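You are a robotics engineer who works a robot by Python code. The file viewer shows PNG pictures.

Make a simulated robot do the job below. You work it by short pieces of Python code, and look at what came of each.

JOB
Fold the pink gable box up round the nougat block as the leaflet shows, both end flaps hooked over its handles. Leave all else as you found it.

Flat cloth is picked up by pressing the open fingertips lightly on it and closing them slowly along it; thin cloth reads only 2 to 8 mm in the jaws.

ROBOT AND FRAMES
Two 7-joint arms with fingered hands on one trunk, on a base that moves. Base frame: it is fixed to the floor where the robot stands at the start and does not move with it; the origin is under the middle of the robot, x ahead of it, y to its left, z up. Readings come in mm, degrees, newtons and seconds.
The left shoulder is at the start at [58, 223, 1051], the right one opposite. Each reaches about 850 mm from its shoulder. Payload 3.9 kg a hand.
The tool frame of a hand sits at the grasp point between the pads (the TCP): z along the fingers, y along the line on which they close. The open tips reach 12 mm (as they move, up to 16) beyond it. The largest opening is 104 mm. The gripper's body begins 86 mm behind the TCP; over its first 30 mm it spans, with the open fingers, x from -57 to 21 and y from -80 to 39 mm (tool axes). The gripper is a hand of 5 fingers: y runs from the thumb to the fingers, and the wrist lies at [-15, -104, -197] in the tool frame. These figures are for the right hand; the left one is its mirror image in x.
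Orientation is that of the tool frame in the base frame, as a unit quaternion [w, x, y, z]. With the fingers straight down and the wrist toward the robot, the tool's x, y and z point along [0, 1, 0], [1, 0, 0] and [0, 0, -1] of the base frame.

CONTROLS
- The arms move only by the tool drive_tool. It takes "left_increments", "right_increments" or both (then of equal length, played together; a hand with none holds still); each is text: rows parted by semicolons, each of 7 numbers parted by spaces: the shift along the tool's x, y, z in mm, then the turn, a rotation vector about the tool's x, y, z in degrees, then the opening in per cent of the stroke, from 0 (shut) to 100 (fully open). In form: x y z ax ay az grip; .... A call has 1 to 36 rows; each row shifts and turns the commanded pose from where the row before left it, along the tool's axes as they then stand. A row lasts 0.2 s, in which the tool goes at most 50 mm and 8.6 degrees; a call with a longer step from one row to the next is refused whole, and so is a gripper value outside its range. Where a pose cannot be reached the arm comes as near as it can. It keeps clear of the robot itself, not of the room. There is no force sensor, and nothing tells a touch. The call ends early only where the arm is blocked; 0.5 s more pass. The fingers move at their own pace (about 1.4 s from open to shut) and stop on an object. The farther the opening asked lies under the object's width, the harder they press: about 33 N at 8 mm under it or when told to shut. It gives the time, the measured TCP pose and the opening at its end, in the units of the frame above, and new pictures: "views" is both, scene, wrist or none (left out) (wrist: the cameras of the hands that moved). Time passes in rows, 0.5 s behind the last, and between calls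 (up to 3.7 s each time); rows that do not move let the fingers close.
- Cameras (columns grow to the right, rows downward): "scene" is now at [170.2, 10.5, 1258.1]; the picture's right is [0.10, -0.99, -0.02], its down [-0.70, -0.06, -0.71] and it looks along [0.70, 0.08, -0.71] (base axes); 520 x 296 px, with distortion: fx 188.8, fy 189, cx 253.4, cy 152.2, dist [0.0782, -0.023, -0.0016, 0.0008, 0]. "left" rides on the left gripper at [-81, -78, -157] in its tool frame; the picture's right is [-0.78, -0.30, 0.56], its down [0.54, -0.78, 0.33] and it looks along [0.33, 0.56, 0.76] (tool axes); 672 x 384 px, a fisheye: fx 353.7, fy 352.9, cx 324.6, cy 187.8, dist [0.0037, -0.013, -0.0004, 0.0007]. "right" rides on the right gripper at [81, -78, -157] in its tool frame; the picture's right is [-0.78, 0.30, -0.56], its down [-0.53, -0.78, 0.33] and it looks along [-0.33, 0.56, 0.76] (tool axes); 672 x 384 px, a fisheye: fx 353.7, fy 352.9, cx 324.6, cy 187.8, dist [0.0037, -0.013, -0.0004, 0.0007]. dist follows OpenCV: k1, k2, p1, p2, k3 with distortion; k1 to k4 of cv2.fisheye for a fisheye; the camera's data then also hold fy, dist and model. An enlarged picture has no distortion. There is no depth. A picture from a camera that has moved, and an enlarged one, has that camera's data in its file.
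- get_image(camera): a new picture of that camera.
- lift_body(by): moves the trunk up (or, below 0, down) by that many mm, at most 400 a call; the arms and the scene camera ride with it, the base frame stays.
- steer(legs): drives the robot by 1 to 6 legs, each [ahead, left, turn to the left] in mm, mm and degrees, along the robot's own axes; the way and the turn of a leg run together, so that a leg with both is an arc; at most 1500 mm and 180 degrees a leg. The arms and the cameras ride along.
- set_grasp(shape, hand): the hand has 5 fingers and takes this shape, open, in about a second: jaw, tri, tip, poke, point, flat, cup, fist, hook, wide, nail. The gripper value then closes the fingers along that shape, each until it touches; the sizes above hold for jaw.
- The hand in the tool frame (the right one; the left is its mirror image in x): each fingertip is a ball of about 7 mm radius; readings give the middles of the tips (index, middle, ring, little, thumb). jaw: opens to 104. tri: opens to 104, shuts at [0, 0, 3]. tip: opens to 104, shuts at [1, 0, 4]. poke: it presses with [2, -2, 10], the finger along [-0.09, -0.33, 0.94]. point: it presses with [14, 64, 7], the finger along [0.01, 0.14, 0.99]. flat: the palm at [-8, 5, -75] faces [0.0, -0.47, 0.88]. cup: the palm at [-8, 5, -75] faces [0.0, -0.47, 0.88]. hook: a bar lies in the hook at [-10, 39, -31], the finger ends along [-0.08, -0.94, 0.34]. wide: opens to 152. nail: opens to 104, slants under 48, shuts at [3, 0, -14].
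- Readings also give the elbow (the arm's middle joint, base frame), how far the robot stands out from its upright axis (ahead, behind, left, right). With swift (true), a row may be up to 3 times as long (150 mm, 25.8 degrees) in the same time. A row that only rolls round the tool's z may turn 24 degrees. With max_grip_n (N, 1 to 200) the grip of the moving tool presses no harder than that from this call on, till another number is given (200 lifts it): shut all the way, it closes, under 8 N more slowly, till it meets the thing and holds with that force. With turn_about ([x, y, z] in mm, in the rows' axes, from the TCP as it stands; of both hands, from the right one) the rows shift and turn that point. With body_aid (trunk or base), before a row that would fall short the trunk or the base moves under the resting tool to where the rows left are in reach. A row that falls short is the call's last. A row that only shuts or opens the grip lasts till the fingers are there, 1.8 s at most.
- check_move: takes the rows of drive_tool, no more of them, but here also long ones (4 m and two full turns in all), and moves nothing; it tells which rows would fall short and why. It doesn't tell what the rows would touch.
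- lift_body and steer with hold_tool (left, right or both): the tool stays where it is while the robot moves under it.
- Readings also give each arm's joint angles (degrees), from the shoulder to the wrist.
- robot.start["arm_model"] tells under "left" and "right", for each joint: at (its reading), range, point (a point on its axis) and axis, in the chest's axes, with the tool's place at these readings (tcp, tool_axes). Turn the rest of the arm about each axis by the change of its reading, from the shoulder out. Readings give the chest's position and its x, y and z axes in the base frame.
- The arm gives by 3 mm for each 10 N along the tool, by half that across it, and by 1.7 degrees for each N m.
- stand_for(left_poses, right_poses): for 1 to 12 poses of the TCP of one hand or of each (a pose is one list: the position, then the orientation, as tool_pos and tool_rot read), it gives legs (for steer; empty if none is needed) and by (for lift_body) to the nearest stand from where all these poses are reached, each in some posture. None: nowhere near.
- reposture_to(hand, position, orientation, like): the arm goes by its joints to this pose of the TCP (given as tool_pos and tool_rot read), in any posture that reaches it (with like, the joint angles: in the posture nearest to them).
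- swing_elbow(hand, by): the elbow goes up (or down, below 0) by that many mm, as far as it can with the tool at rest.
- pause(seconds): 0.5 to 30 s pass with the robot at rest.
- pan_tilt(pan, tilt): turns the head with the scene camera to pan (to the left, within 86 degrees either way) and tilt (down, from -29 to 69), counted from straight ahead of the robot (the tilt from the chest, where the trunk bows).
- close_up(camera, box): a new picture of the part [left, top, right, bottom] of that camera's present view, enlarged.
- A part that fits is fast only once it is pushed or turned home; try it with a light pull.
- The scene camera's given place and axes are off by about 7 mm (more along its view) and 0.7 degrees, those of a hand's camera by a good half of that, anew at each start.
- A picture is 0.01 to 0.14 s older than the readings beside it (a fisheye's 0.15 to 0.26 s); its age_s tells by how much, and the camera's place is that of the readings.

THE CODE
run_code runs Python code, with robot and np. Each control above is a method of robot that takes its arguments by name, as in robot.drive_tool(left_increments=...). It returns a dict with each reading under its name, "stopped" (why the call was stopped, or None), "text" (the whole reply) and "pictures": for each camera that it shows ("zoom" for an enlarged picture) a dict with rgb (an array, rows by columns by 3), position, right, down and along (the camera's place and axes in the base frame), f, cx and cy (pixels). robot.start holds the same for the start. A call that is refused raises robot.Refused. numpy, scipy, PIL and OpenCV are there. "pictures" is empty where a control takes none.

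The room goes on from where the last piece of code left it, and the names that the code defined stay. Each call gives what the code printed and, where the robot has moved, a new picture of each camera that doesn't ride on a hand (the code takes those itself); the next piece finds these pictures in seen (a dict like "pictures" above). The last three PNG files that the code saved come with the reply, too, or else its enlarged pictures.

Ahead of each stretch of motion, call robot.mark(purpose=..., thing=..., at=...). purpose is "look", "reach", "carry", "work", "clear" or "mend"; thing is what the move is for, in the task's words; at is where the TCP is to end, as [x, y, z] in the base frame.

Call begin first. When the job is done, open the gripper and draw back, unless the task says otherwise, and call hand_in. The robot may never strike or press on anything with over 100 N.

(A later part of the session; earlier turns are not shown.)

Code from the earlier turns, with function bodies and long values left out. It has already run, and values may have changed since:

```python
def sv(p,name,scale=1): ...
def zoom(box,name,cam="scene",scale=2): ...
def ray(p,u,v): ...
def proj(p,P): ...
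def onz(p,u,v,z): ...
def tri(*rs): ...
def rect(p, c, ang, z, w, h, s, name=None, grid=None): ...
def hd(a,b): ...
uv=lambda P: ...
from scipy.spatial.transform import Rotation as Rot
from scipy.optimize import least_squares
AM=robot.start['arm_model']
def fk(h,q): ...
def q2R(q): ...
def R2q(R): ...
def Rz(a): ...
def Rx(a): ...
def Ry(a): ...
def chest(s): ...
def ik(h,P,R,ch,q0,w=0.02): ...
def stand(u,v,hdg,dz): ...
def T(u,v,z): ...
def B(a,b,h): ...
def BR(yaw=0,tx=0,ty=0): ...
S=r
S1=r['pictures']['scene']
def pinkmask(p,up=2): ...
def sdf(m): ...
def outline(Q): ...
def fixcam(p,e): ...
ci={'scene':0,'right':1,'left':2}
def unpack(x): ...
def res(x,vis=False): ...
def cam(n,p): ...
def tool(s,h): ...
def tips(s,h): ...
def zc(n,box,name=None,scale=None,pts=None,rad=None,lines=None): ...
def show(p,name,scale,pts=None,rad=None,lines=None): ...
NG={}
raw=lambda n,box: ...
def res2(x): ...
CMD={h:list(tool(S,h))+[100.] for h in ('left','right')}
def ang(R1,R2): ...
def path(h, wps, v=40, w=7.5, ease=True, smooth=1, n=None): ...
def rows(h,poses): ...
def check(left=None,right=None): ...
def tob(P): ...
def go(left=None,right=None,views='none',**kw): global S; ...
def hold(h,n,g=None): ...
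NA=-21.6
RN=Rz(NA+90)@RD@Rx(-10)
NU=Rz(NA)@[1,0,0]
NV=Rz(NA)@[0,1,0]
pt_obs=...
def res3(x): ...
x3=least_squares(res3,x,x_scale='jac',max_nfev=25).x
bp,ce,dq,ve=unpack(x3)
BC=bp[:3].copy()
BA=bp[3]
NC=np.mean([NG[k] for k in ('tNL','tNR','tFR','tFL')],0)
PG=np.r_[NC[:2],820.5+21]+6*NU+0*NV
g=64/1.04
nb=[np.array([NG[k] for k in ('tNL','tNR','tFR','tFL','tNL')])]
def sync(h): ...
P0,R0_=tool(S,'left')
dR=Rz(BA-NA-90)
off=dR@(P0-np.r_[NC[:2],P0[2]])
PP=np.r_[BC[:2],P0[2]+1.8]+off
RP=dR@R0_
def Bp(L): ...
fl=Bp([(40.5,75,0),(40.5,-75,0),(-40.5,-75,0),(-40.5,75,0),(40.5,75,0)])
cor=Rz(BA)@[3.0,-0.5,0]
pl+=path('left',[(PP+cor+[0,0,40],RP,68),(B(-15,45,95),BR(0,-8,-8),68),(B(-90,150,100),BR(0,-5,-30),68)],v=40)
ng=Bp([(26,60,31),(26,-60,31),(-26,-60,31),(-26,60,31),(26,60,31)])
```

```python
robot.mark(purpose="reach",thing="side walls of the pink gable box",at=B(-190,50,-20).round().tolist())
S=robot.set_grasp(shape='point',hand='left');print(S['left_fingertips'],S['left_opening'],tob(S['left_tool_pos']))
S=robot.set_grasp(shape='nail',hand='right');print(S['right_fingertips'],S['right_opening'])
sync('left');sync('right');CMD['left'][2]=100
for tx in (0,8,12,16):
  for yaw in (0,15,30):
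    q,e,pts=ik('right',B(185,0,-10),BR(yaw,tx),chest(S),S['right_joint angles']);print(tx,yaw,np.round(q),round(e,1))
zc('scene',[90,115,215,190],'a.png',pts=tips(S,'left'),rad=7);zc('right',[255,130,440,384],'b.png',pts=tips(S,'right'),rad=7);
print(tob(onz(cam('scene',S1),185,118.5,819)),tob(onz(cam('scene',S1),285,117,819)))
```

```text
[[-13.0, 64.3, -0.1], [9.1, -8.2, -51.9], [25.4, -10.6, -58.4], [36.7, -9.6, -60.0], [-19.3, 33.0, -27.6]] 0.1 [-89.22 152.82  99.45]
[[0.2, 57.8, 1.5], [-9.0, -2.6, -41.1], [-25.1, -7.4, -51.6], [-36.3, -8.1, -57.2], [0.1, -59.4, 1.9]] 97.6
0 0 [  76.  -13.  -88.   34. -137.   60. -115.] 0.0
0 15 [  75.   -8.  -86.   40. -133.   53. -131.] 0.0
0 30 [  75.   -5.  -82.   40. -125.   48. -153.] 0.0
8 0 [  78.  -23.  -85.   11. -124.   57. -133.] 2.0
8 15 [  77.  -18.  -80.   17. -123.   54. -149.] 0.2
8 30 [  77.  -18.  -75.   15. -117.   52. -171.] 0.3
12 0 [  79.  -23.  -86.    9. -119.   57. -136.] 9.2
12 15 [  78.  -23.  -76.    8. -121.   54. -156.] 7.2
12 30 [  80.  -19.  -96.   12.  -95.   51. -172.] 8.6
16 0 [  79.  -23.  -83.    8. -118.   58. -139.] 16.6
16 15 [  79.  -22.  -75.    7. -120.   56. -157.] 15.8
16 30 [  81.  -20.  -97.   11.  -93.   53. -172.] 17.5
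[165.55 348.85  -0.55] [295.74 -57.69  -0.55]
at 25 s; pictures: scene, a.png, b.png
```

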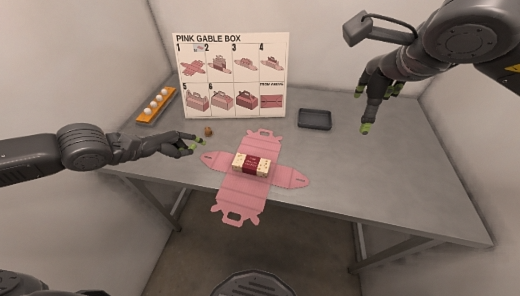

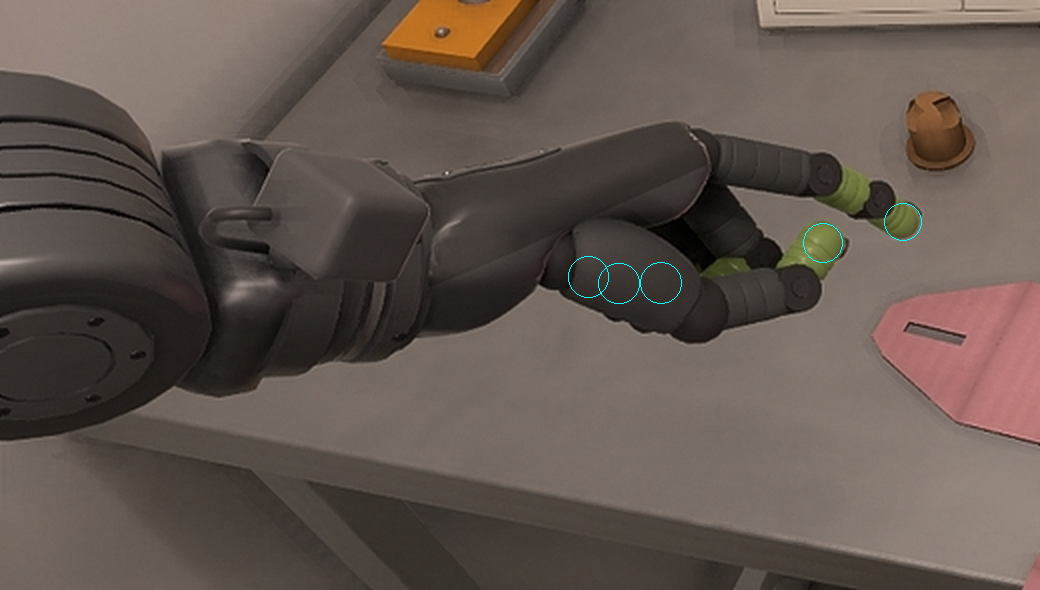

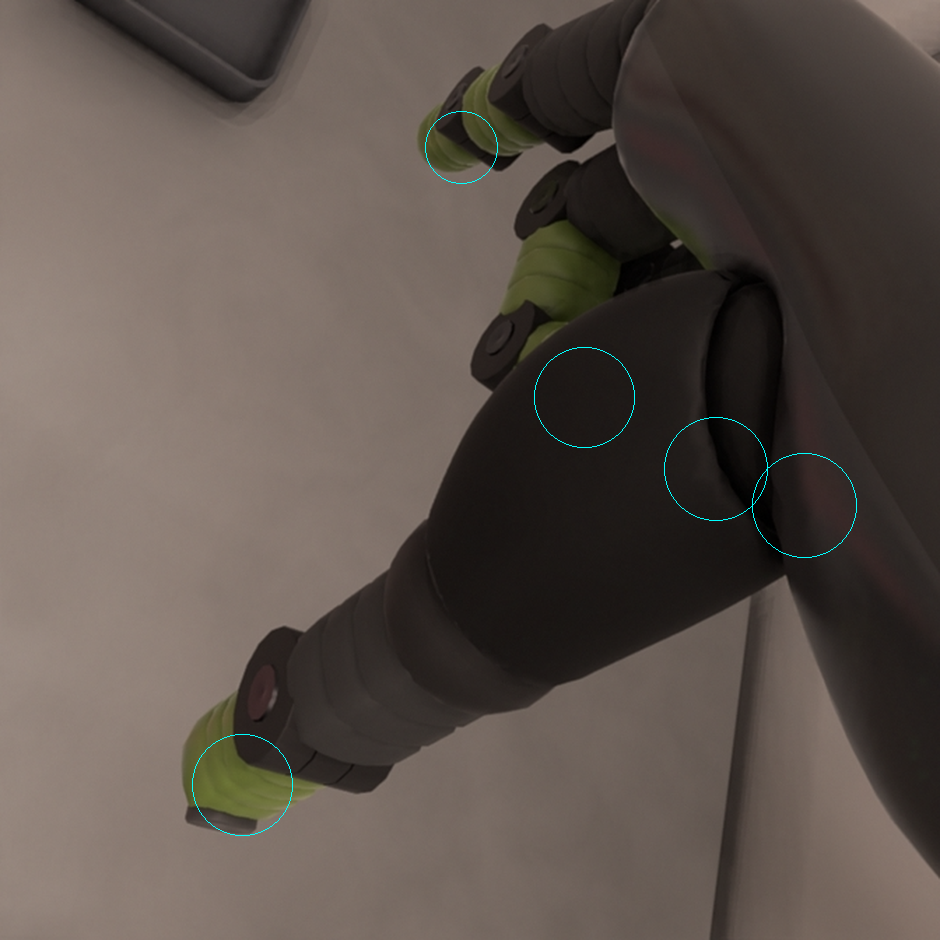

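```python
def at(tipT,Pw,R): return np.array(Pw)-R@np.array(tipT,float)
IT=np.array([-13,64.3,0.]);Rn=BR(0,0,-70)
print(tob(tips(S,'left')[0]))
def arc(phi,r=90,b=62): return B(-40.5-r*np.cos(np.radians(phi)),b,r*np.sin(np.radians(phi)))
w1=[(at(IT,B(-115,140,45),BR(0,-2,-55)),BR(0,-2,-55),100),(at(IT,B(-130,108,-6),Rn),Rn,100),(at(IT,B(-129,62,-22),Rn),Rn,100)]
pl=path('left',w1,v=32);print(len(pl));check(left=pl)
q=S['left_joint angles']
for p,R,g in pl[::2]+[(at(IT,arc(f),Rn),Rn,0) for f in (0,30,60,90,105)]:
    q,e,pts=ik('left',p,R,chest(S),q);print(np.round(q),round(e,1),uv(pts[3]).round(),round(pts[3][2]),'wrist',tob(pts[5]).round())
def boxmodel(near=(0,0,0),far=(0,0,0),left=(0,0),right=(0,0),pose=None):
    # absolute panel angles from the flat, returns dict of polygons (base frame)
    H=[(0,70.3),(6.5,68.5),(14.5,60),(21.5,67),(23,70.5),(29.5,73.2),(40.5,71.5),(41.5,65),(38.5,57),(34,51),(27.7,44),(39.3,29.7),(54.5,29.7),(60.3,23.5)]
    H=H+[(s,-w) for s,w in H[::-1]]
    hole=[(26,16),(30,20),(42,20),(46,16),(46,-16),(42,-20),(30,-20),(26,-16)]
    G=[(0,41),(48,17.5),(56.5,8.7),(56.5,-8.7),(48,-17.5),(0,-41)];slot=[(15.5,2.7),(44,2.7),(44,-2.7),(15.5,-2.7)]
    rc=lambda L,w:[(0,w),(L,w),(L,-w),(0,-w)]
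    out={'floor':np.array([(40.5,76.5,0),(40.5,-76.5,0),(-40.5,-76.5,0),(-40.5,76.5,0)])}
    for nm,an,sg,ax,o0,pan in (('near',near,-1,0,40.5,[(55.5,[rc(55.5,74.6)]),(40,[rc(40,74.6)]),(60,[H,hole])]),('far',far,1,0,40.5,[(55.5,[rc(55.5,74.6)]),(40,[rc(40,74.6)]),(60,[H,hole])]),
        ('left',left,1,1,76.5,[(57.5,[rc(57.5,41)]),(56,[G,slot])]),('right',right,-1,1,76.5,[(57.5,[rc(57.5,41)]),(56,[G,slot])])):
        e=np.eye(3)[ax]*sg;wv=np.eye(3)[1-ax];o=e*o0
        for i,(a_,(L,polys)) in enumerate(zip(an,pan)):
            d=e*np.cos(np.radians(a_))+np.array([0,0,1])*np.sin(np.radians(a_))
            for j,pp in enumerate(polys): out['%s%d%s'%(nm,i,'h' if j else '')]=np.array([o+s*d+w*wv for s,w in pp])
            o=o+L*d
    da,db,dy=pose if pose is not None else POSE
    return {k:Bp(v@Rz(dy).T+[da,db,0]) for k,v in out.items()}
POSE=(0,0,0)
def wire(**kw): return [np.vstack([v,v[:1]]) for v in boxmodel(**kw).values()]
```

```text
[-26.89 141.44 111.56]
9
every row is in reach
left fingertips at the last pose, as now bent (base frame): [[587.0, -9.0, 797.0], [545.0, 74.0, 796.0], [546.0, 84.0, 783.0], [550.0, 92.0, 773.0], [566.0, 25.0, 811.0]]
[ 28.  95. -51. 130.  72. -16.  49.] 0.0 [266. 546.] 1171 wrist [-222.  272.  235.]
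[ -6. 102. -37. 126.  48.  14.  76.] 0.1 [284. 541.] 1208 wrist [-261.  302.  173.]
[-12.  92. -40. 118.  35.  27.  86.] 0.0 [273. 546.] 1150 wrist [-290.  313.   98.]
[ -7.  78. -48. 111.  24.  30.  95.] 0.0 [259. 536.] 1073 wrist [-298.  288.   32.]
[ -6.  73. -49. 112.  22.  25.  93.] 0.0 [255. 527.] 1045 wrist [-298.  257.   19.]
[ -8.  76. -46. 116.  26.  24.  91.] 0.0 [256. 534.] 1063 wrist [-299.  257.   41.]
[ -8.  82. -42. 123.  32.  22.  91.] 0.0 [263. 542.] 1097 wrist [-287.  257.   86.]
[  2.  83. -44. 124.  24.  17. 105.] 0.0 [273. 542.] 1104 wrist [-254.  257.  119.]
[ 23.  80. -57. 119.   7.  15. 127.] 0.0 [296. 538.] 1089 wrist [-209.  257.  131.]
[ 32.  77. -63. 116.   1.  15. 134.] 0.0 [312. 533.] 1078 wrist [-186.  257.  128.]
at 27 s; pictures: scene
```

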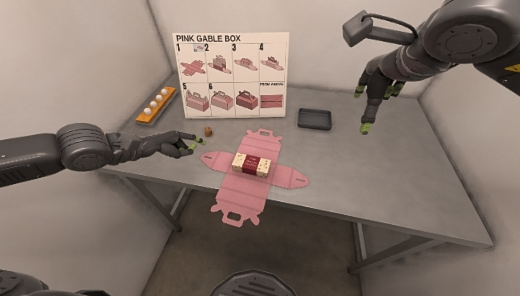

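```python
print(S['stands out'],S['robot x, y, heading'],S['left_elbow'],S['trunk travel left (down, up)'],S['chest position'])
def ikz(h,P,R,ch,q0,ez):
    cp,cR=ch;Pc=cR.T@(np.array(P)-cp);Rc=cR.T@R;rg=np.array(AM[h]['range'])
    def f(q):
        p,r,pts=fk(h,q); return np.r_[p-Pc,np.degrees(Rot.from_matrix(r@Rc.T).as_rotvec())*3,0.05*((cR@pts[3]+cp)[2]-ez),0.003*(q-q0)]
    s=least_squares(f,np.clip(q0,rg[:,0]+.5,rg[:,1]-.5),bounds=(rg[:,0],rg[:,1]));p,r,pts=fk(h,s.x)
    return s.x,np.linalg.norm(s.fun[:6]),pts@cR.T+cp
q,e,pts=ikz('left',*CMD['left'][:2],chest(S),np.array(S['left_joint angles']),960);print(np.round(q),e,uv(pts[3]),pts[3][2])
for p,R,g in pl[::2]+[(at(IT,arc(f),Rn),Rn,0) for f in (0,30,60,90,105)]:
    q,e,pts=ik('left',p,R,chest(S),q);print(np.round(q),round(e,1),uv(pts[3]).round(),round(pts[3][2]))
```

```text
[535.0, 383.0, 620.0, 494.0] [220.9, -71.9, -17.4] [422.0, 440.9, 1160.0] [-273.0, 118.0] [206.1, -66.7, 1157.4]
[ 133.   93. -147.  130.   70.  -28.   49.] 0.771295737315087 [265.33 546.25] 1138.8385342760746
[ 130.   97. -147.  130.   75.  -26.   42.] 0.0 [247. 545.] 1125
[ 119.  104. -147.  126.  119.  -18.   -4.] 0.1 [207. 540.] 1112
[ 106.  100. -147.  122.  164.  -18.  -45.] 21.7 [217. 543.] 1129
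[ 101.   94. -147.  125.  164.  -13.  -39.] 62.3 [252. 546.] 1138
[-25.  62. -21. 112. 164. -25. -54.] 0.1 [201. 506.] 1007
[-29.  65. -16. 116. 164. -23. -52.] 0.0 [198. 513.] 1022
[-33.  70.  -9. 123. 164. -19. -46.] 0.0 [207. 525.] 1049
[-23.  75. -13. 124. 164. -17. -38.] 0.0 [237. 533.] 1064
[  0.  74. -30. 119. 155. -16. -23.] 0.0 [272. 531.] 1056
[ 10.  72. -37. 116. 150. -18. -18.] 0.0 [289. 526.] 1044
at 27 s; pictures: none, as the robot has not moved
```

```python
RF=BR(0,5)
pr=path('right',[(B(120,-50,130),BR(1,3),55),(B(172,0,35),RF,40)],v=40)
pl=path('left',w1,n=len(pr));print(len(pr));check(pl,pr)
robot.mark(purpose="reach",thing="side walls of the pink gable box",at=pl[-1][0].round().tolist())
go(pl,pr,views='wrist')
print(S['right_fingertips'],tob(tips(S,'right')).round(1),tob(tips(S,'left')).round(1),S['stands out'])
zc('scene',[185,90,315,232],'a.png',lines=wire());zc('right',[240,130,440,370],'b.png',pts=tips(S,'right')[[0,4]],rad=7,lines=wire());zc('left',[240,60,600,384],'c.png',lines=wire());
```

```text
11
left hand would fall short: row 6, 7, 8, 9, 10, 11 (row 6: joint 3, 5 at its end (1 is at the shoulder); short by 17.0 mm and 4.0 degrees; another posture of the arm reaches the last pose; with body_aid the robot looks for a place from which the rows are in reach)
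left fingertips at the last pose, as now bent (base frame): [[587.0, -9.0, 797.0], [545.0, 74.0, 796.0], [546.0, 84.0, 783.0], [550.0, 92.0, 773.0], [566.0, 25.0, 811.0]]
right fingertips at the last pose, as now bent (base frame): [[901.0, -201.0, 849.0], [844.0, -187.0, 903.0], [836.0, -202.0, 912.0], [830.0, -212.0, 918.0], [792.0, -157.0, 859.0]]
left t 32.2 rows 11 box [-172.3  144.8   36.1] err [21.  78.4 70.3] rot [-0.9 16.5  1.8] open 0.1 q [ 106  101 -145  123  165  -17  -48] elbow v [213. 545.] 1130
right t 32.2 rows 11 box [107.7 -75.  152.7] err [-64.3 -75.  117.7] rot [-2.5  0.1 -1.6] open 68.2 q [  88   12  -80   85 -129   88 -107] elbow v [ 578. -280.] 1130
[[1.7, 18.7, -2.7], [-9.2, -4.4, -54.2], [-25.3, -6.9, -59.7], [-36.3, -8.0, -66.2], [2.1, -17.6, -0.5]] [[ 126.4  -72.8  154.5]
 [ 105.9  -84.4  207. ]
 [ 104.1 -100.6  212.5]
 [ 103.6 -111.6  219. ]
 [  90.1  -73.4  153.9]] [[-109.7  136.9   48.9]
 [-179.9  196.3   61.4]
 [-182.4  209.7   53.2]
 [-181.6  221.1   46. ]
 [-142.7  155.9   67.3]] [613.0, 383.0, 619.0, 339.0]
at 32 s; pictures: scene, a.png, b.png, c.png
```

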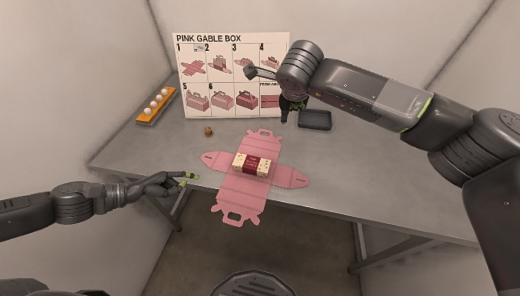

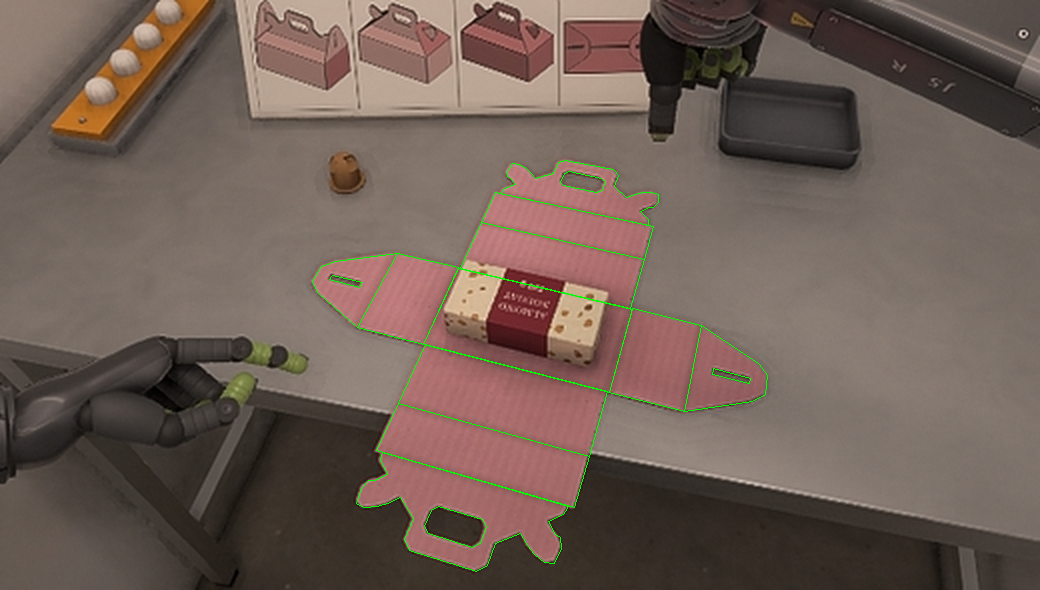

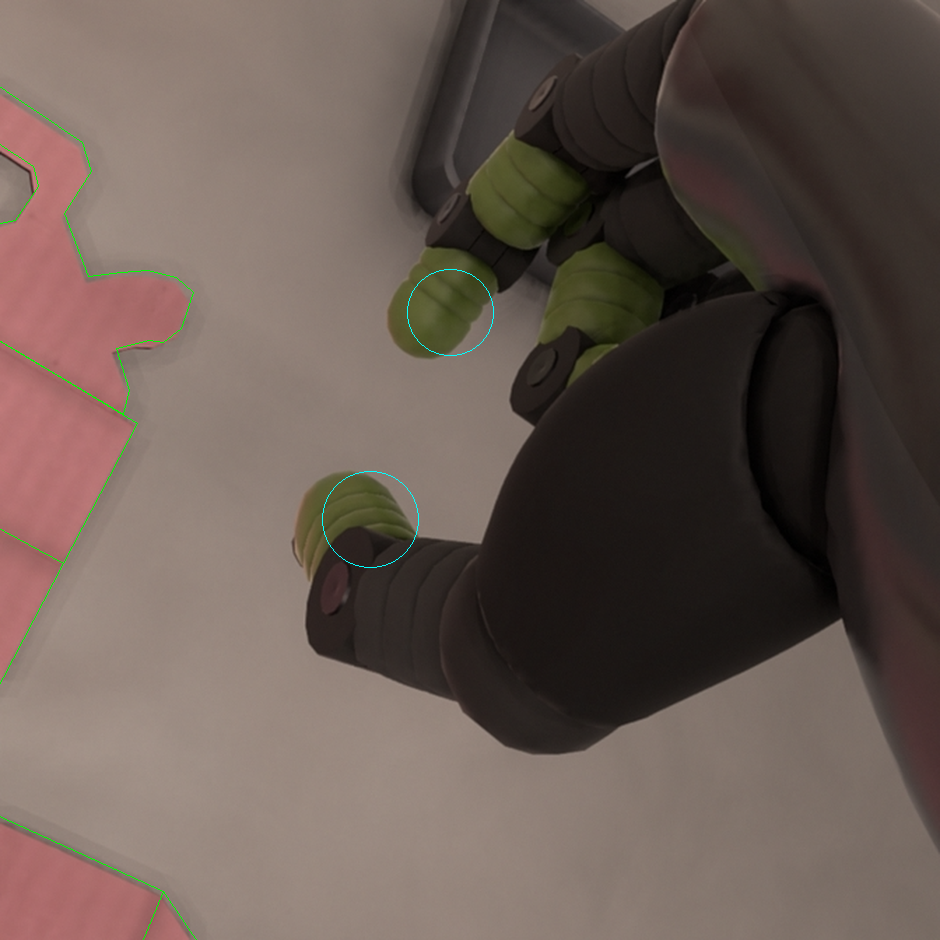

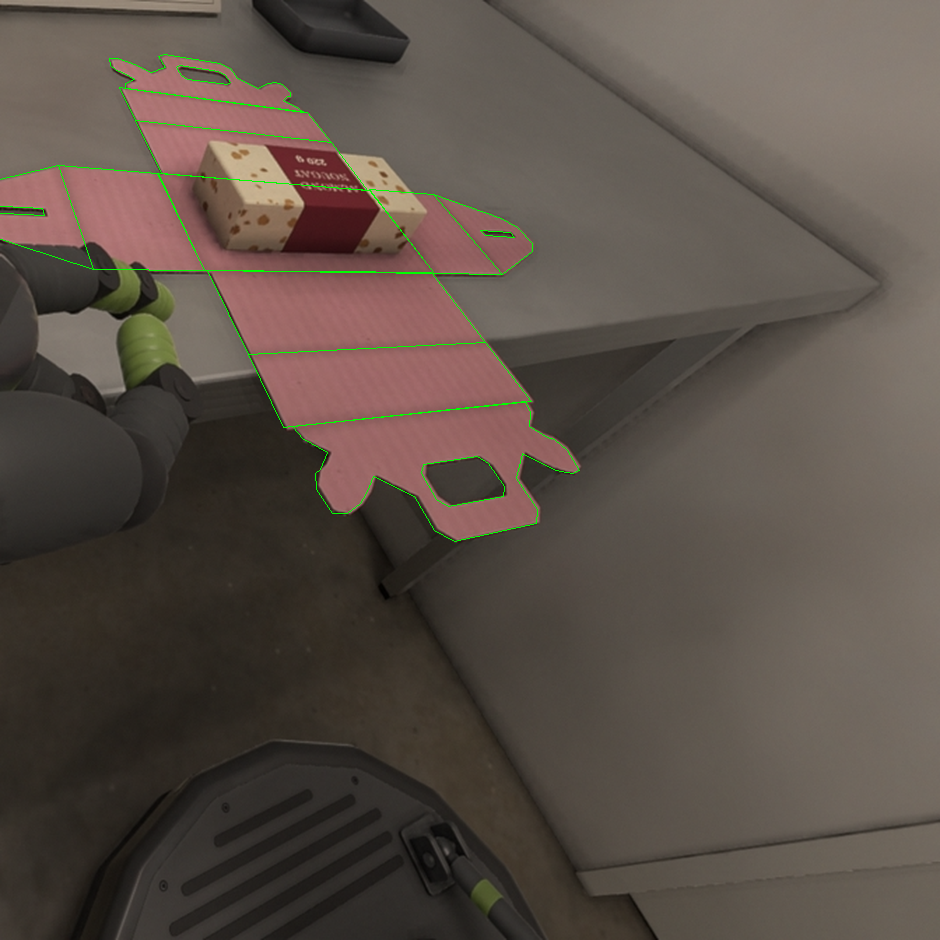

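```python
print(S['text'][:600]);print([k for k in S.keys()])
_go=go
def go(left=None,right=None,views='none',force=False,**kw):
    ps={h:list(p) for h,p in (('left',left),('right',right)) if p}
    n=max(len(p) for p in ps.values())
    for h in ps: ps[h]+= [ps[h][-1]]*(n-len(ps[h]))
    t=robot.check_move(**{h+'_increments':rows(h,p) for h,p in ps.items()})['text']
    if 'every row is in reach' not in t and not force: raise RuntimeError(t)
    r=_go(left,right,views,**kw)
    for h in ps:
        if np.linalg.norm(tool(S,h)[0]-CMD[h][0])>10: print('far off; synced',h);sync(h)
    return r
sync('left');sync('right');CMD['right'][2]=60
rng=np.random.default_rng(0)
def allik(h,P,R,n=40,ch=None):
    rg=np.array(AM[h]['range']);out=[]
    for i in range(n):
        q,e,pts=ik(h,P,R,ch or chest(S),rng.uniform(rg[:,0],rg[:,1]),w=0.003)
        if e<0.5: out.append((pts[3][2],q,pts))
    return sorted(out,key=lambda o:o[0])
for z,q,pts in allik('left',at(IT,B(-130,108,-6),Rn),Rn,40): print(round(z),np.round(q),uv(pts[3]).round())
```

```text
t: 32.2
left_tool_pos: [580.5, 84.3, 855.6]
left_tool_rot: [0.265, 0.744, 0.493, -0.364]
left_opening: 0.1
left_shape: point
left_fingertips: [[-13.2, 63.0, 0.0], [10.0, -6.7, -56.6], [24.5, -9.6, -62.6], [37.1, -9.0, -67.4], [-17.7, 30.7, -26.9]]
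left_joint angles: [106.4, 101.1, -145.1, 122.9, 165.0, -17.3, -48.3]
left_elbow: [363.1, 458.9, 1130.4]
left hand out of reach, approached as far as the arm can: row 6 (row 6: joint 3, 5 at its end (1 is at the shoulder); short by 20.0 mm and 5.0 degrees)
right_tool_pos: [758.6, -223.9, 972.2]
right_tool_rot: [-0.019, 0.82, 0.571, -0.011]
right_open
['stopped', 'text', 't', 'left_tool_pos', 'left_tool_rot', 'left_opening', 'left_shape', 'left_fingertips', 'left_joint angles', 'left_elbow', 'left hand out of reach, approached as far as the arm can', 'right_tool_pos', 'right_tool_rot', 'right_opening', 'right_shape', 'right_fingertips', 'right_joint angles', 'right_elbow', "left joints allow a turn about the tool's z of", "right joints allow a turn about the tool's z of", 'trunk travel left (down, up)', 'robot x, y, heading', 'stands out', 'chest position', 'chest axes', 'head pan, tilt', 'pictures']
831 [  -7.   -6.   47.  110.   79. -104.   -8.] [210. 199.]
831 [  -1.  -12.   54.  110.   73. -113.  -10.] [245. 171.]
846 [-18.   6.  34. 110.  90. -87.  -6.] [155. 268.]
901 [-29.  28.  18. 110. 108. -61. -10.] [121. 379.]
932 [-32.  37.  12. 110. -63.  51. 165.] [125. 424.]
986 [-35.  53.   2. 110. -42.  38. 150.] [152. 482.]
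1030 [-33.  65.  -9. 110. 164. -31. -50.] [191. 517.]
1050 [-29.  71. -18. 110.  -1.  30. 117.] [215. 529.]
1072 [161. 103. 147. 110.  16.  31. 103.] [243. 538.]
1072 [161. 103. 147. 110.  16.  31. 103.] [243. 538.]
1072 [ -19.   77.  -33.  110. -164.  -31.  -77.] [244. 538.]
1076 [ 165.  101.  142.  110. -161.  -32.  -80.] [250. 539.]
1080 [ 170.  101.  136.  110. -158.  -32.  -83.] [256. 540.]
1080 [170. 100. 136. 110.  22.  32.  97.] [256. 540.]
1080 [170. 100. 136. 110.  22.  32.  97.] [256. 540.]
1080 [170. 100. 136. 110.  22.  32.  97.] [256. 540.]
1080 [170. 100. 136. 110.  22.  32.  97.] [256. 540.]
1096 [  23.   82.  -81.  110. -146.  -35.  -93.] [283. 543.]
1098 [  30.   82.  -89.  110. -144.  -36.  -94.] [287. 543.]
1103 [  43.   82. -103.  110.   39.   37.   83.] [296. 542.]
1106 [  51.   82. -112.  110. -139.  -38.  -98.] [301. 542.]
1112 [  66.   80. -129.  110. -134.  -40. -102.] [315. 541.]
1121 [  81.   77. -147.  110.   52.   43.   74.] [336. 537.]
1121 [  81.   77. -147.  110.   52.   43.   74.] [336. 537.]
at 32 s; pictures: none, as the robot has not moved
```

```python
def simj(h,q0,q1,n=11):
    cp,cR=chest(S)
    for t in np.linspace(0,1,n):
        q=(1-t)*np.array(q0)+t*np.array(q1);p,R,pts=fk(h,q);P=cR@p+cp;R=cR@R;pts=pts@cR.T+cp
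        tp=P+np.array(S[h+'_fingertips'])@R.T;cm=P+R@np.array([81 if h=='right' else -81,-78,-157])
        print('%.1f'%t,'tcp',tob(P).round(),'idx',tob(tp[0]).round(),'cam',tob(cm).round(),'wrist',tob(pts[5]).round(),'elbow',uv(pts[3]).round(),round(pts[3][2]))
Pt=at(IT,B(-140,135,45),Rn)
qt,e,pts=ik('left',Pt,Rn,chest(S),[-29,28,18,110,108,-61,-10]);print(np.round(qt),e)
simj('left',S['left_joint angles'],qt)
q=qt
for p,R,g in [(at(IT,B(-130,108,-6),Rn),Rn,100),(at(IT,B(-129,62,-22),Rn),Rn,100)]+[(at(IT,arc(f),Rn),Rn,0) for f in (0,30,60,90,105)]:
    q,e,pts=ik('left',p,R,chest(S),q);print(np.round(q),round(e,1),uv(pts[3]).round(),round(pts[3][2]))
```

```text
[-33.  32.  27. 116. 112. -63.  -4.] 0.0019371321742109322
0.0 tcp [-176.  145.   36.] idx [-113.  138.   49.] cam [-259.  224.  191.] wrist [-284.  313.  137.] elbow [212. 545.] 1127
0.1 tcp [-171.  127.   50.] idx [-111.  107.   63.] cam [-242.  212.  207.] wrist [-249.  307.  157.] elbow [250. 549.] 1142
0.2 tcp [-168.   92.   60.] idx [-114.   62.   75.] cam [-226.  190.  217.] wrist [-213.  284.  167.] elbow [290. 547.] 1139
0.3 tcp [-171.   50.   71.] idx [-122.   11.   88.] cam [-213.  162.  222.] wrist [-184.  251.  168.] elbow [324. 540.] 1118
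0.4 tcp [-174.   10.   83.] idx [-131.  -33.  104.] cam [-204.  138.  225.] wrist [-164.  218.  166.] elbow [345. 528.] 1082
0.5 tcp [-176.  -20.   98.] idx [-136.  -63.  124.] cam [-199.  123.  227.] wrist [-153.  194.  161.] elbow [348. 513.] 1038
0.6 tcp [-172.  -32.  111.] idx [-132.  -73.  140.] cam [-197.  121.  225.] wrist [-151.  187.  153.] elbow [333. 495.] 992
0.7 tcp [-164.  -23.  114.] idx [-120.  -58.  145.] cam [-199.  136.  218.] wrist [-160.  199.  141.] elbow [297. 475.] 951
0.8 tcp [-158.   11.  102.] idx [-108.  -16.  132.] cam [-210.  167.  203.] wrist [-185.  232.  121.] elbow [245. 453.] 923
0.9 tcp [-167.   66.   73.] idx [-109.   49.   96.] cam [-236.  210.  182.] wrist [-233.  278.  100.] elbow [181. 428.] 912
1.0 tcp [-204.  139.   33.] idx [-141.  135.   45.] cam [-282.  259.  163.] wrist [-309.  330.   86.] elbow [111. 401.] 922
[-29.  28.  18. 110. 108. -61. -10.] 0.0 [121. 379.] 901
[-29.  24.  12. 112. 102. -57. -10.] 0.0 [117. 357.] 891
[-30.  25.  14. 116. 101. -56.  -6.] 0.0 [113. 364.] 897
[-29.  28.  16. 123. 100. -55.   4.] 0.0 [123. 382.] 902
[-22.  32.  14. 124.  97. -55.  14.] 0.0 [160. 399.] 897
[-11.  34.   9. 120.  94. -55.  20.] 0.0 [210. 406.] 888
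[ -6.  33.   6. 116.  93. -55.  20.] 0.0 [233. 403.] 883
at 32 s; pictures: none, as the robot has not moved
```

```python
robot.mark(purpose="mend",thing="left arm posture for the near side wall",at=Pt.round().tolist())
S=robot.reposture_to(hand='left',position=Pt.tolist(),orientation=R2q(Rn),like=[-30,29,20,116,107,-61,-2])
print(S['stopped'],S['t'],S['left_joint angles'],tob(tips(S,'left')[0]),uv(S['left_elbow']),S['left_elbow'][2],S['right_opening'],S['right_fingertips'])
sync('left');sync('right')
pr=path('right',[(B(160,-12,70),RF,48),(B(172,0,35),RF,44)],v=30)
pl=path('left',[(at(IT,B(-132,104,-6),Rn),Rn,100),(at(IT,B(-129,62,-22),Rn),Rn,100)],n=len(pr));check(pl,pr)
```

```text
None 38.2 [-32.6, 30.6, 27.2, 115.4, 111.8, -64.9, -4.5] [-141.08  134.47   45.63] [109.72 392.22] 921.2 68.6 [[1.7, 18.6, -1.9], [-8.4, -2.3, -57.9], [-25.2, -4.7, -65.5], [-37.3, -5.9, -69.5], [2.1, -17.6, -0.5]]
every row is in reach
left fingertips at the last pose, as now bent (base frame): [[589.0, -8.0, 797.0], [546.0, 75.0, 796.0], [547.0, 86.0, 783.0], [552.0, 93.0, 773.0], [568.0, 26.0, 811.0]]
right fingertips at the last pose, as now bent (base frame): [[863.0, -188.0, 855.0], [844.0, -192.0, 913.0], [836.0, -206.0, 921.0], [831.0, -217.0, 925.0], [828.0, -174.0, 857.0]]
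at 38 s; pictures: scene
```

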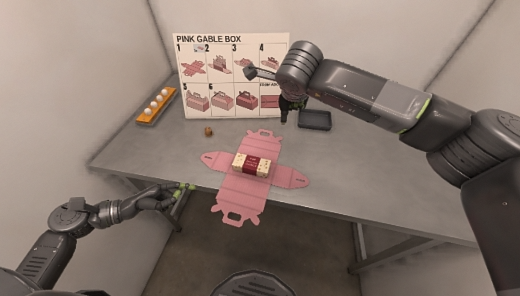

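```python
CMD['right'][2]=61.7
RF=BR(0,3)
pr=path('right',[(B(165,-12,70),RF,61.7),(B(186,0,30),RF,61.7)],v=30)
pl=path('left',[(at(IT,B(-132,104,-6),Rn),Rn,100),(at(IT,B(-129,62,-22),Rn),Rn,100)],n=len(pr))
robot.mark(purpose="reach",thing="side walls of the pink gable box",at=pl[-1][0].round().tolist())
go(pl,pr,views='wrist')
print(S['right_fingertips'],tob(tips(S,'right')).round(1),tob(tips(S,'left')).round(1),S['stands out'])
zc('scene',[185,90,315,232],'a.png',lines=wire());zc('right',[240,160,420,340],'b.png',pts=tips(S,'right')[[0,4]],rad=7,lines=wire());zc('left',[240,60,600,384],'c.png',lines=wire());
```

```text
left t 40.1 rows 7 box [-194.2   67.1  -32.9] err [-0.9  0.7  1.3] rot [-0.2  0.3 -0.1] open 0.1 q [-29  23  13 113 101 -58 -10] elbow v [114. 354.] 891
right t 40.1 rows 7 box [187.   -4.7  31.8] err [ 1.  -4.7  1.8] rot [ 0.  -0.2 -0.1] open 68.6 q [  81  -11  -87   38 -131   65 -119] elbow v [ 565. -146.] 1092
[[1.7, 18.6, -1.9], [-8.4, -2.3, -57.9], [-25.2, -4.7, -65.5], [-37.3, -5.9, -69.5], [2.1, -17.6, -0.5]] [[205.7  -3.   32.7]
 [187.8 -12.9  89.7]
 [185.9 -29.7  97.5]
 [184.9 -41.8 101.6]
 [169.5  -2.6  33.2]] [[-131.1   62.7  -20.6]
 [-201.   123.6  -22.7]
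 [-204.   134.3  -34.2]
 [-203.4  143.2  -44.4]
 [-163.5   86.3   -7. ]] [698.0, 382.0, 437.0, 285.0]
at 40 s; pictures: scene, a.png, b.png, c.png
```

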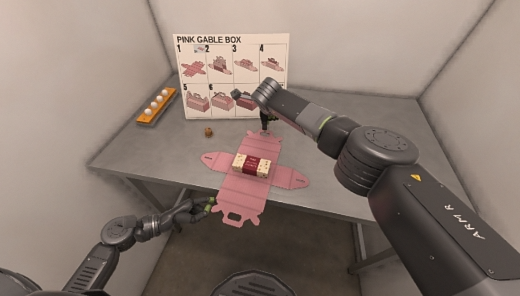

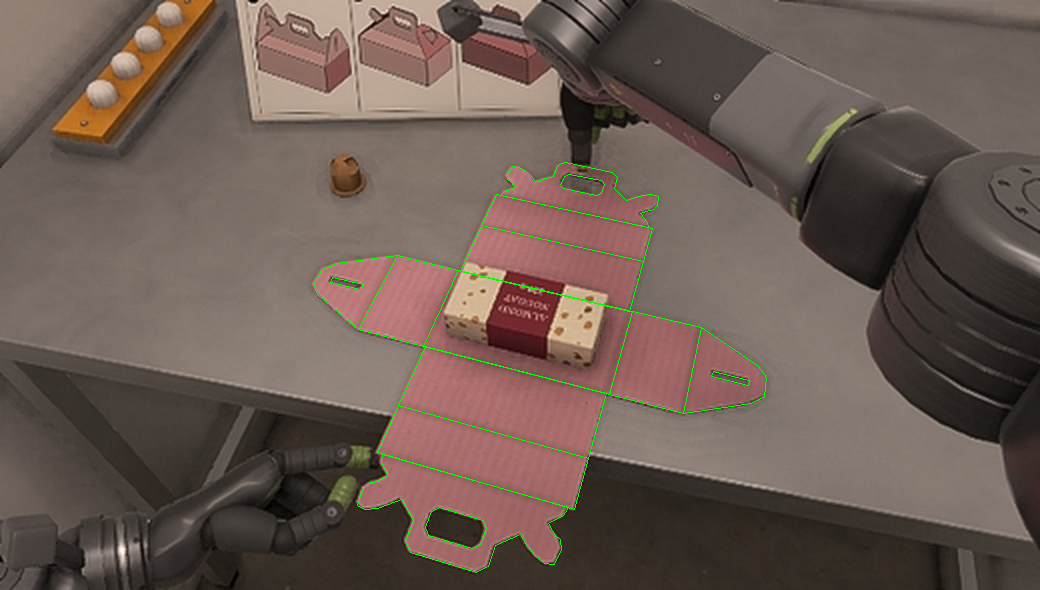

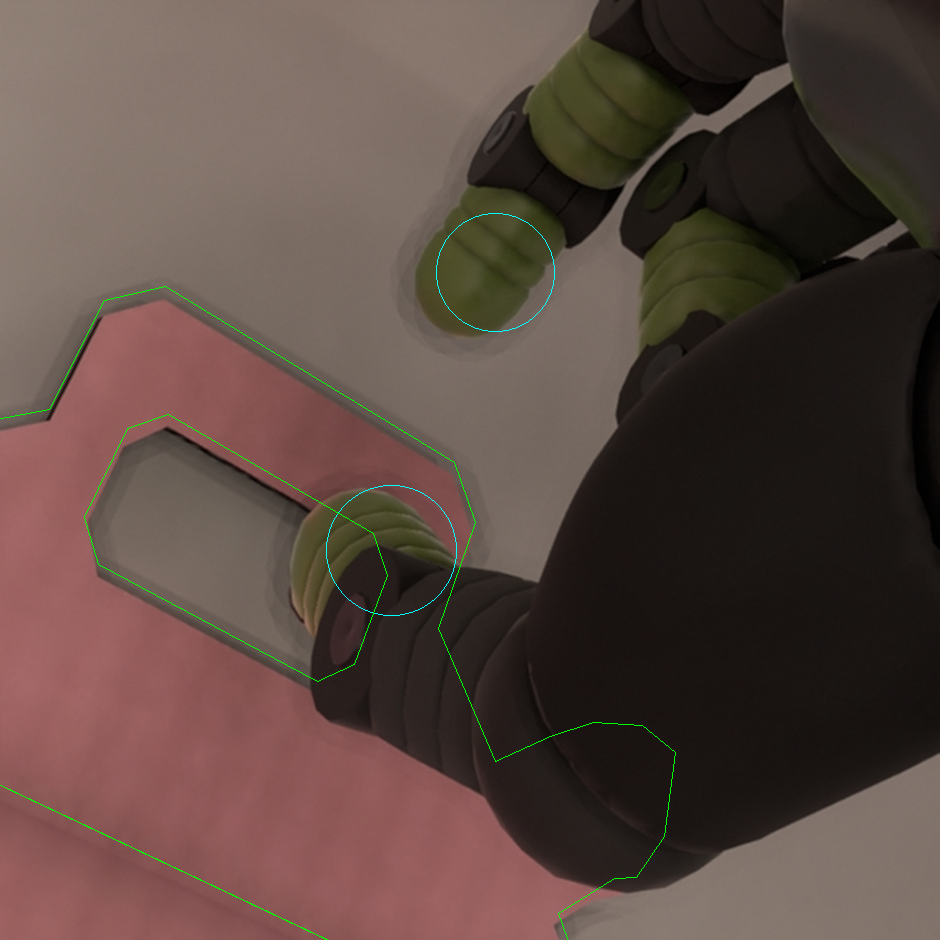

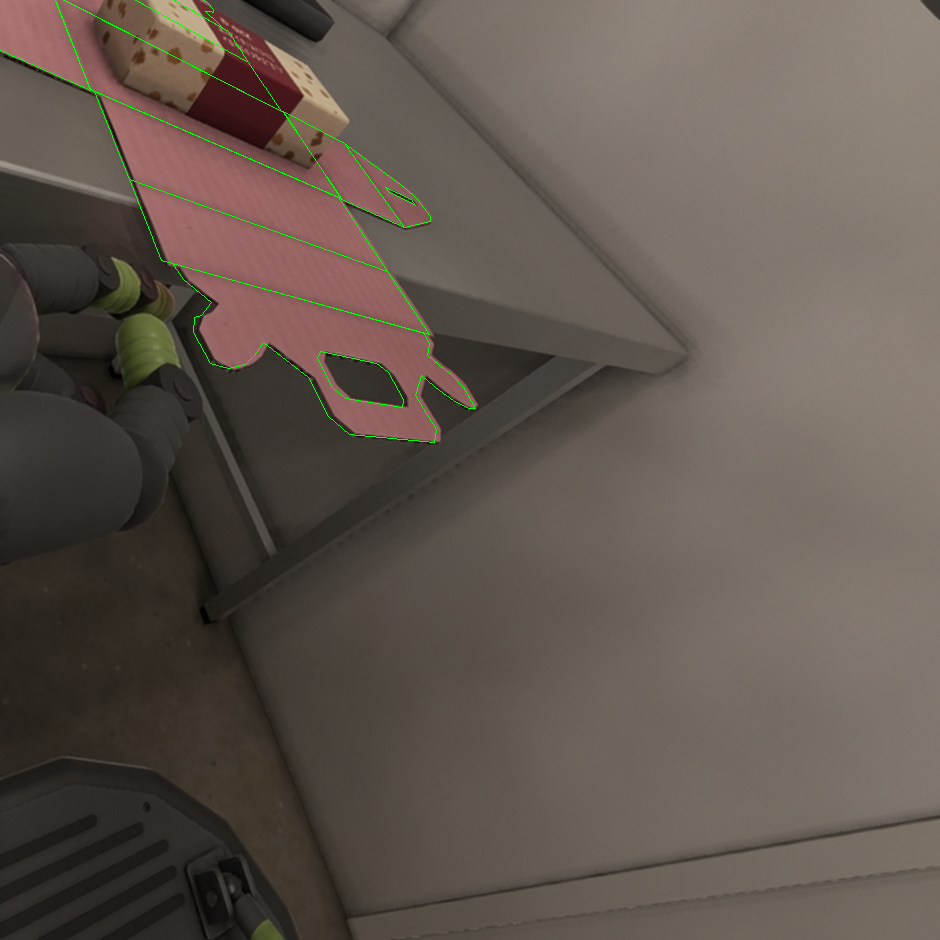

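```python
sync('left')
ph=[-6,3,13,24,35,46,57,68,78,87,94,98]
pl=[(at(IT,arc(f,90-4*max(0,f)/98,61),Rn),Rn,100) for f in ph]
robot.mark(purpose="work",thing="near side wall of the pink gable box",at=pl[-1][0].round().tolist())
go(pl,views='wrist')
print(tob(tips(S,'left')).round(1))
W=wire(near=(104,104,104))
zc('scene',[185,90,315,232],'a.png',lines=W);zc('left',[240,0,640,384],'c.png',lines=W);
```

```text
left t 43.7 rows 12 box [-91.7  66.4  70.6] err [ 1.1  0.9 -2.4] rot [-0.3 -0.4 -0.2] open 0.1 q [-10  33   7 117  93 -55  18] elbow v [220. 399.] 888
[[ -28.8   62.    83.4]
 [ -98.8  123.    80.1]
 [-101.7  133.5   68.4]
 [-101.2  142.2   58.2]
 [ -61.1   86.    96.2]]
at 44 s; pictures: scene, a.png, c.png
```

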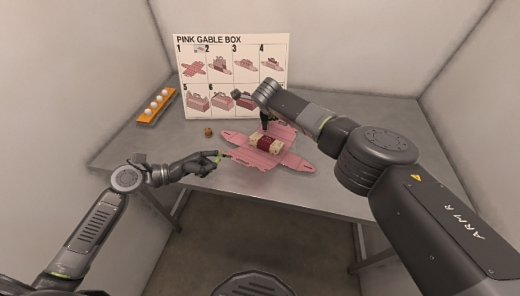

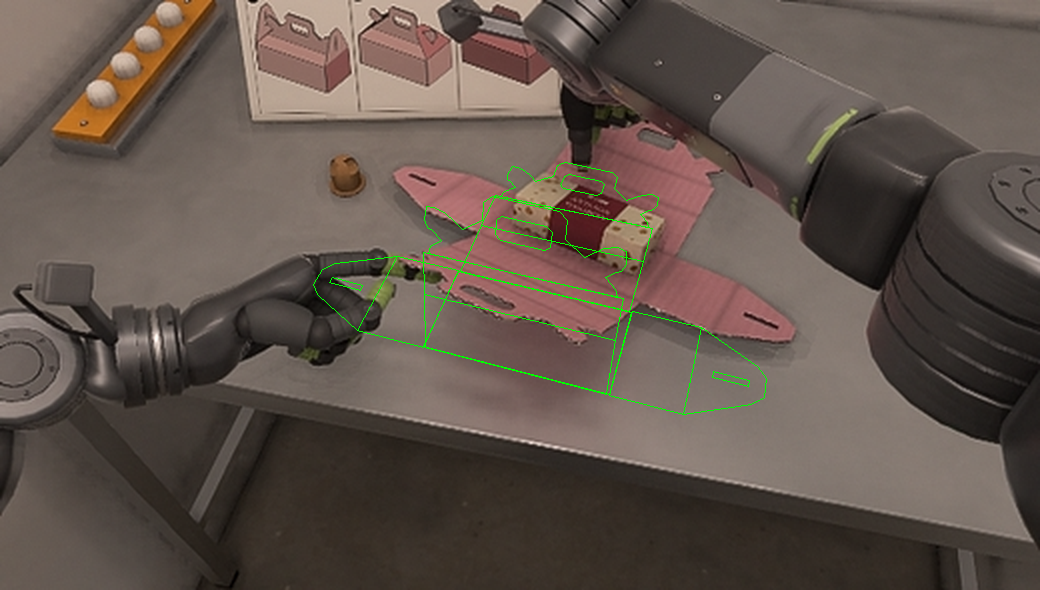

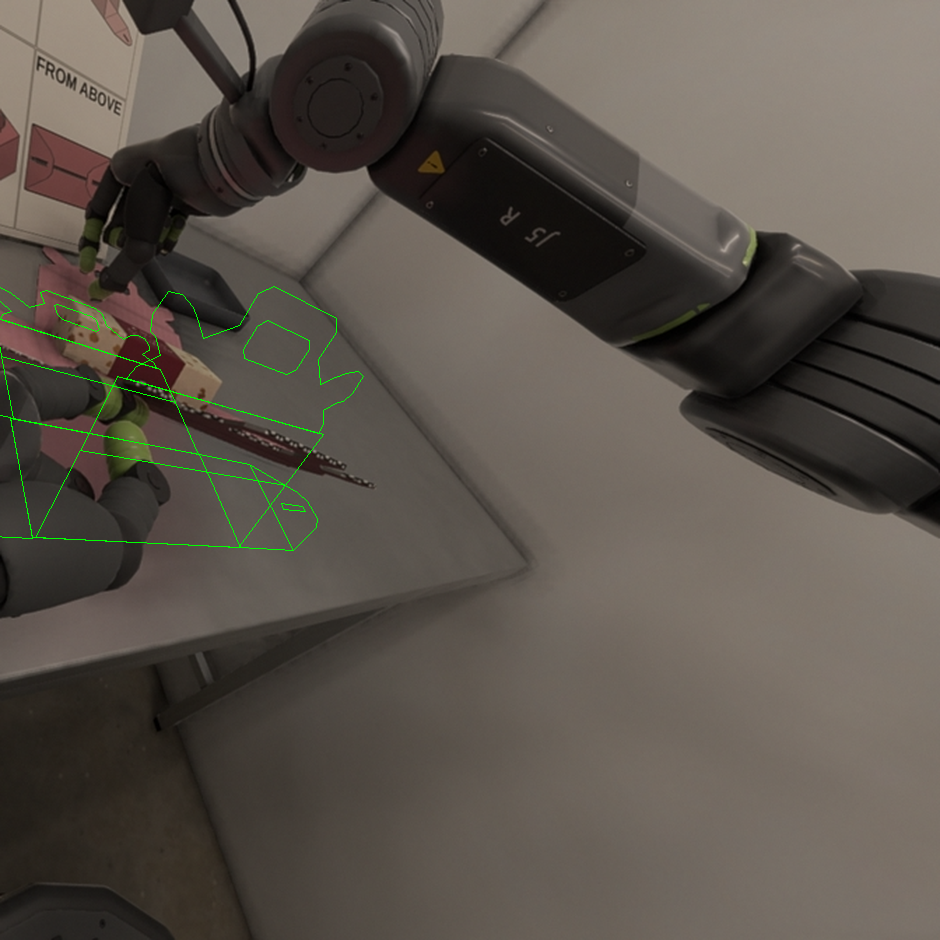

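```python
ps=zc('scene',[205,105,325,185],'a.png');pr_=zc('right',[60,0,460,384],'b.png');pl_=zc('left',[215,100,440,330],'c.png')
```

```text
at 44 s; pictures: a.png, b.png, c.png
```

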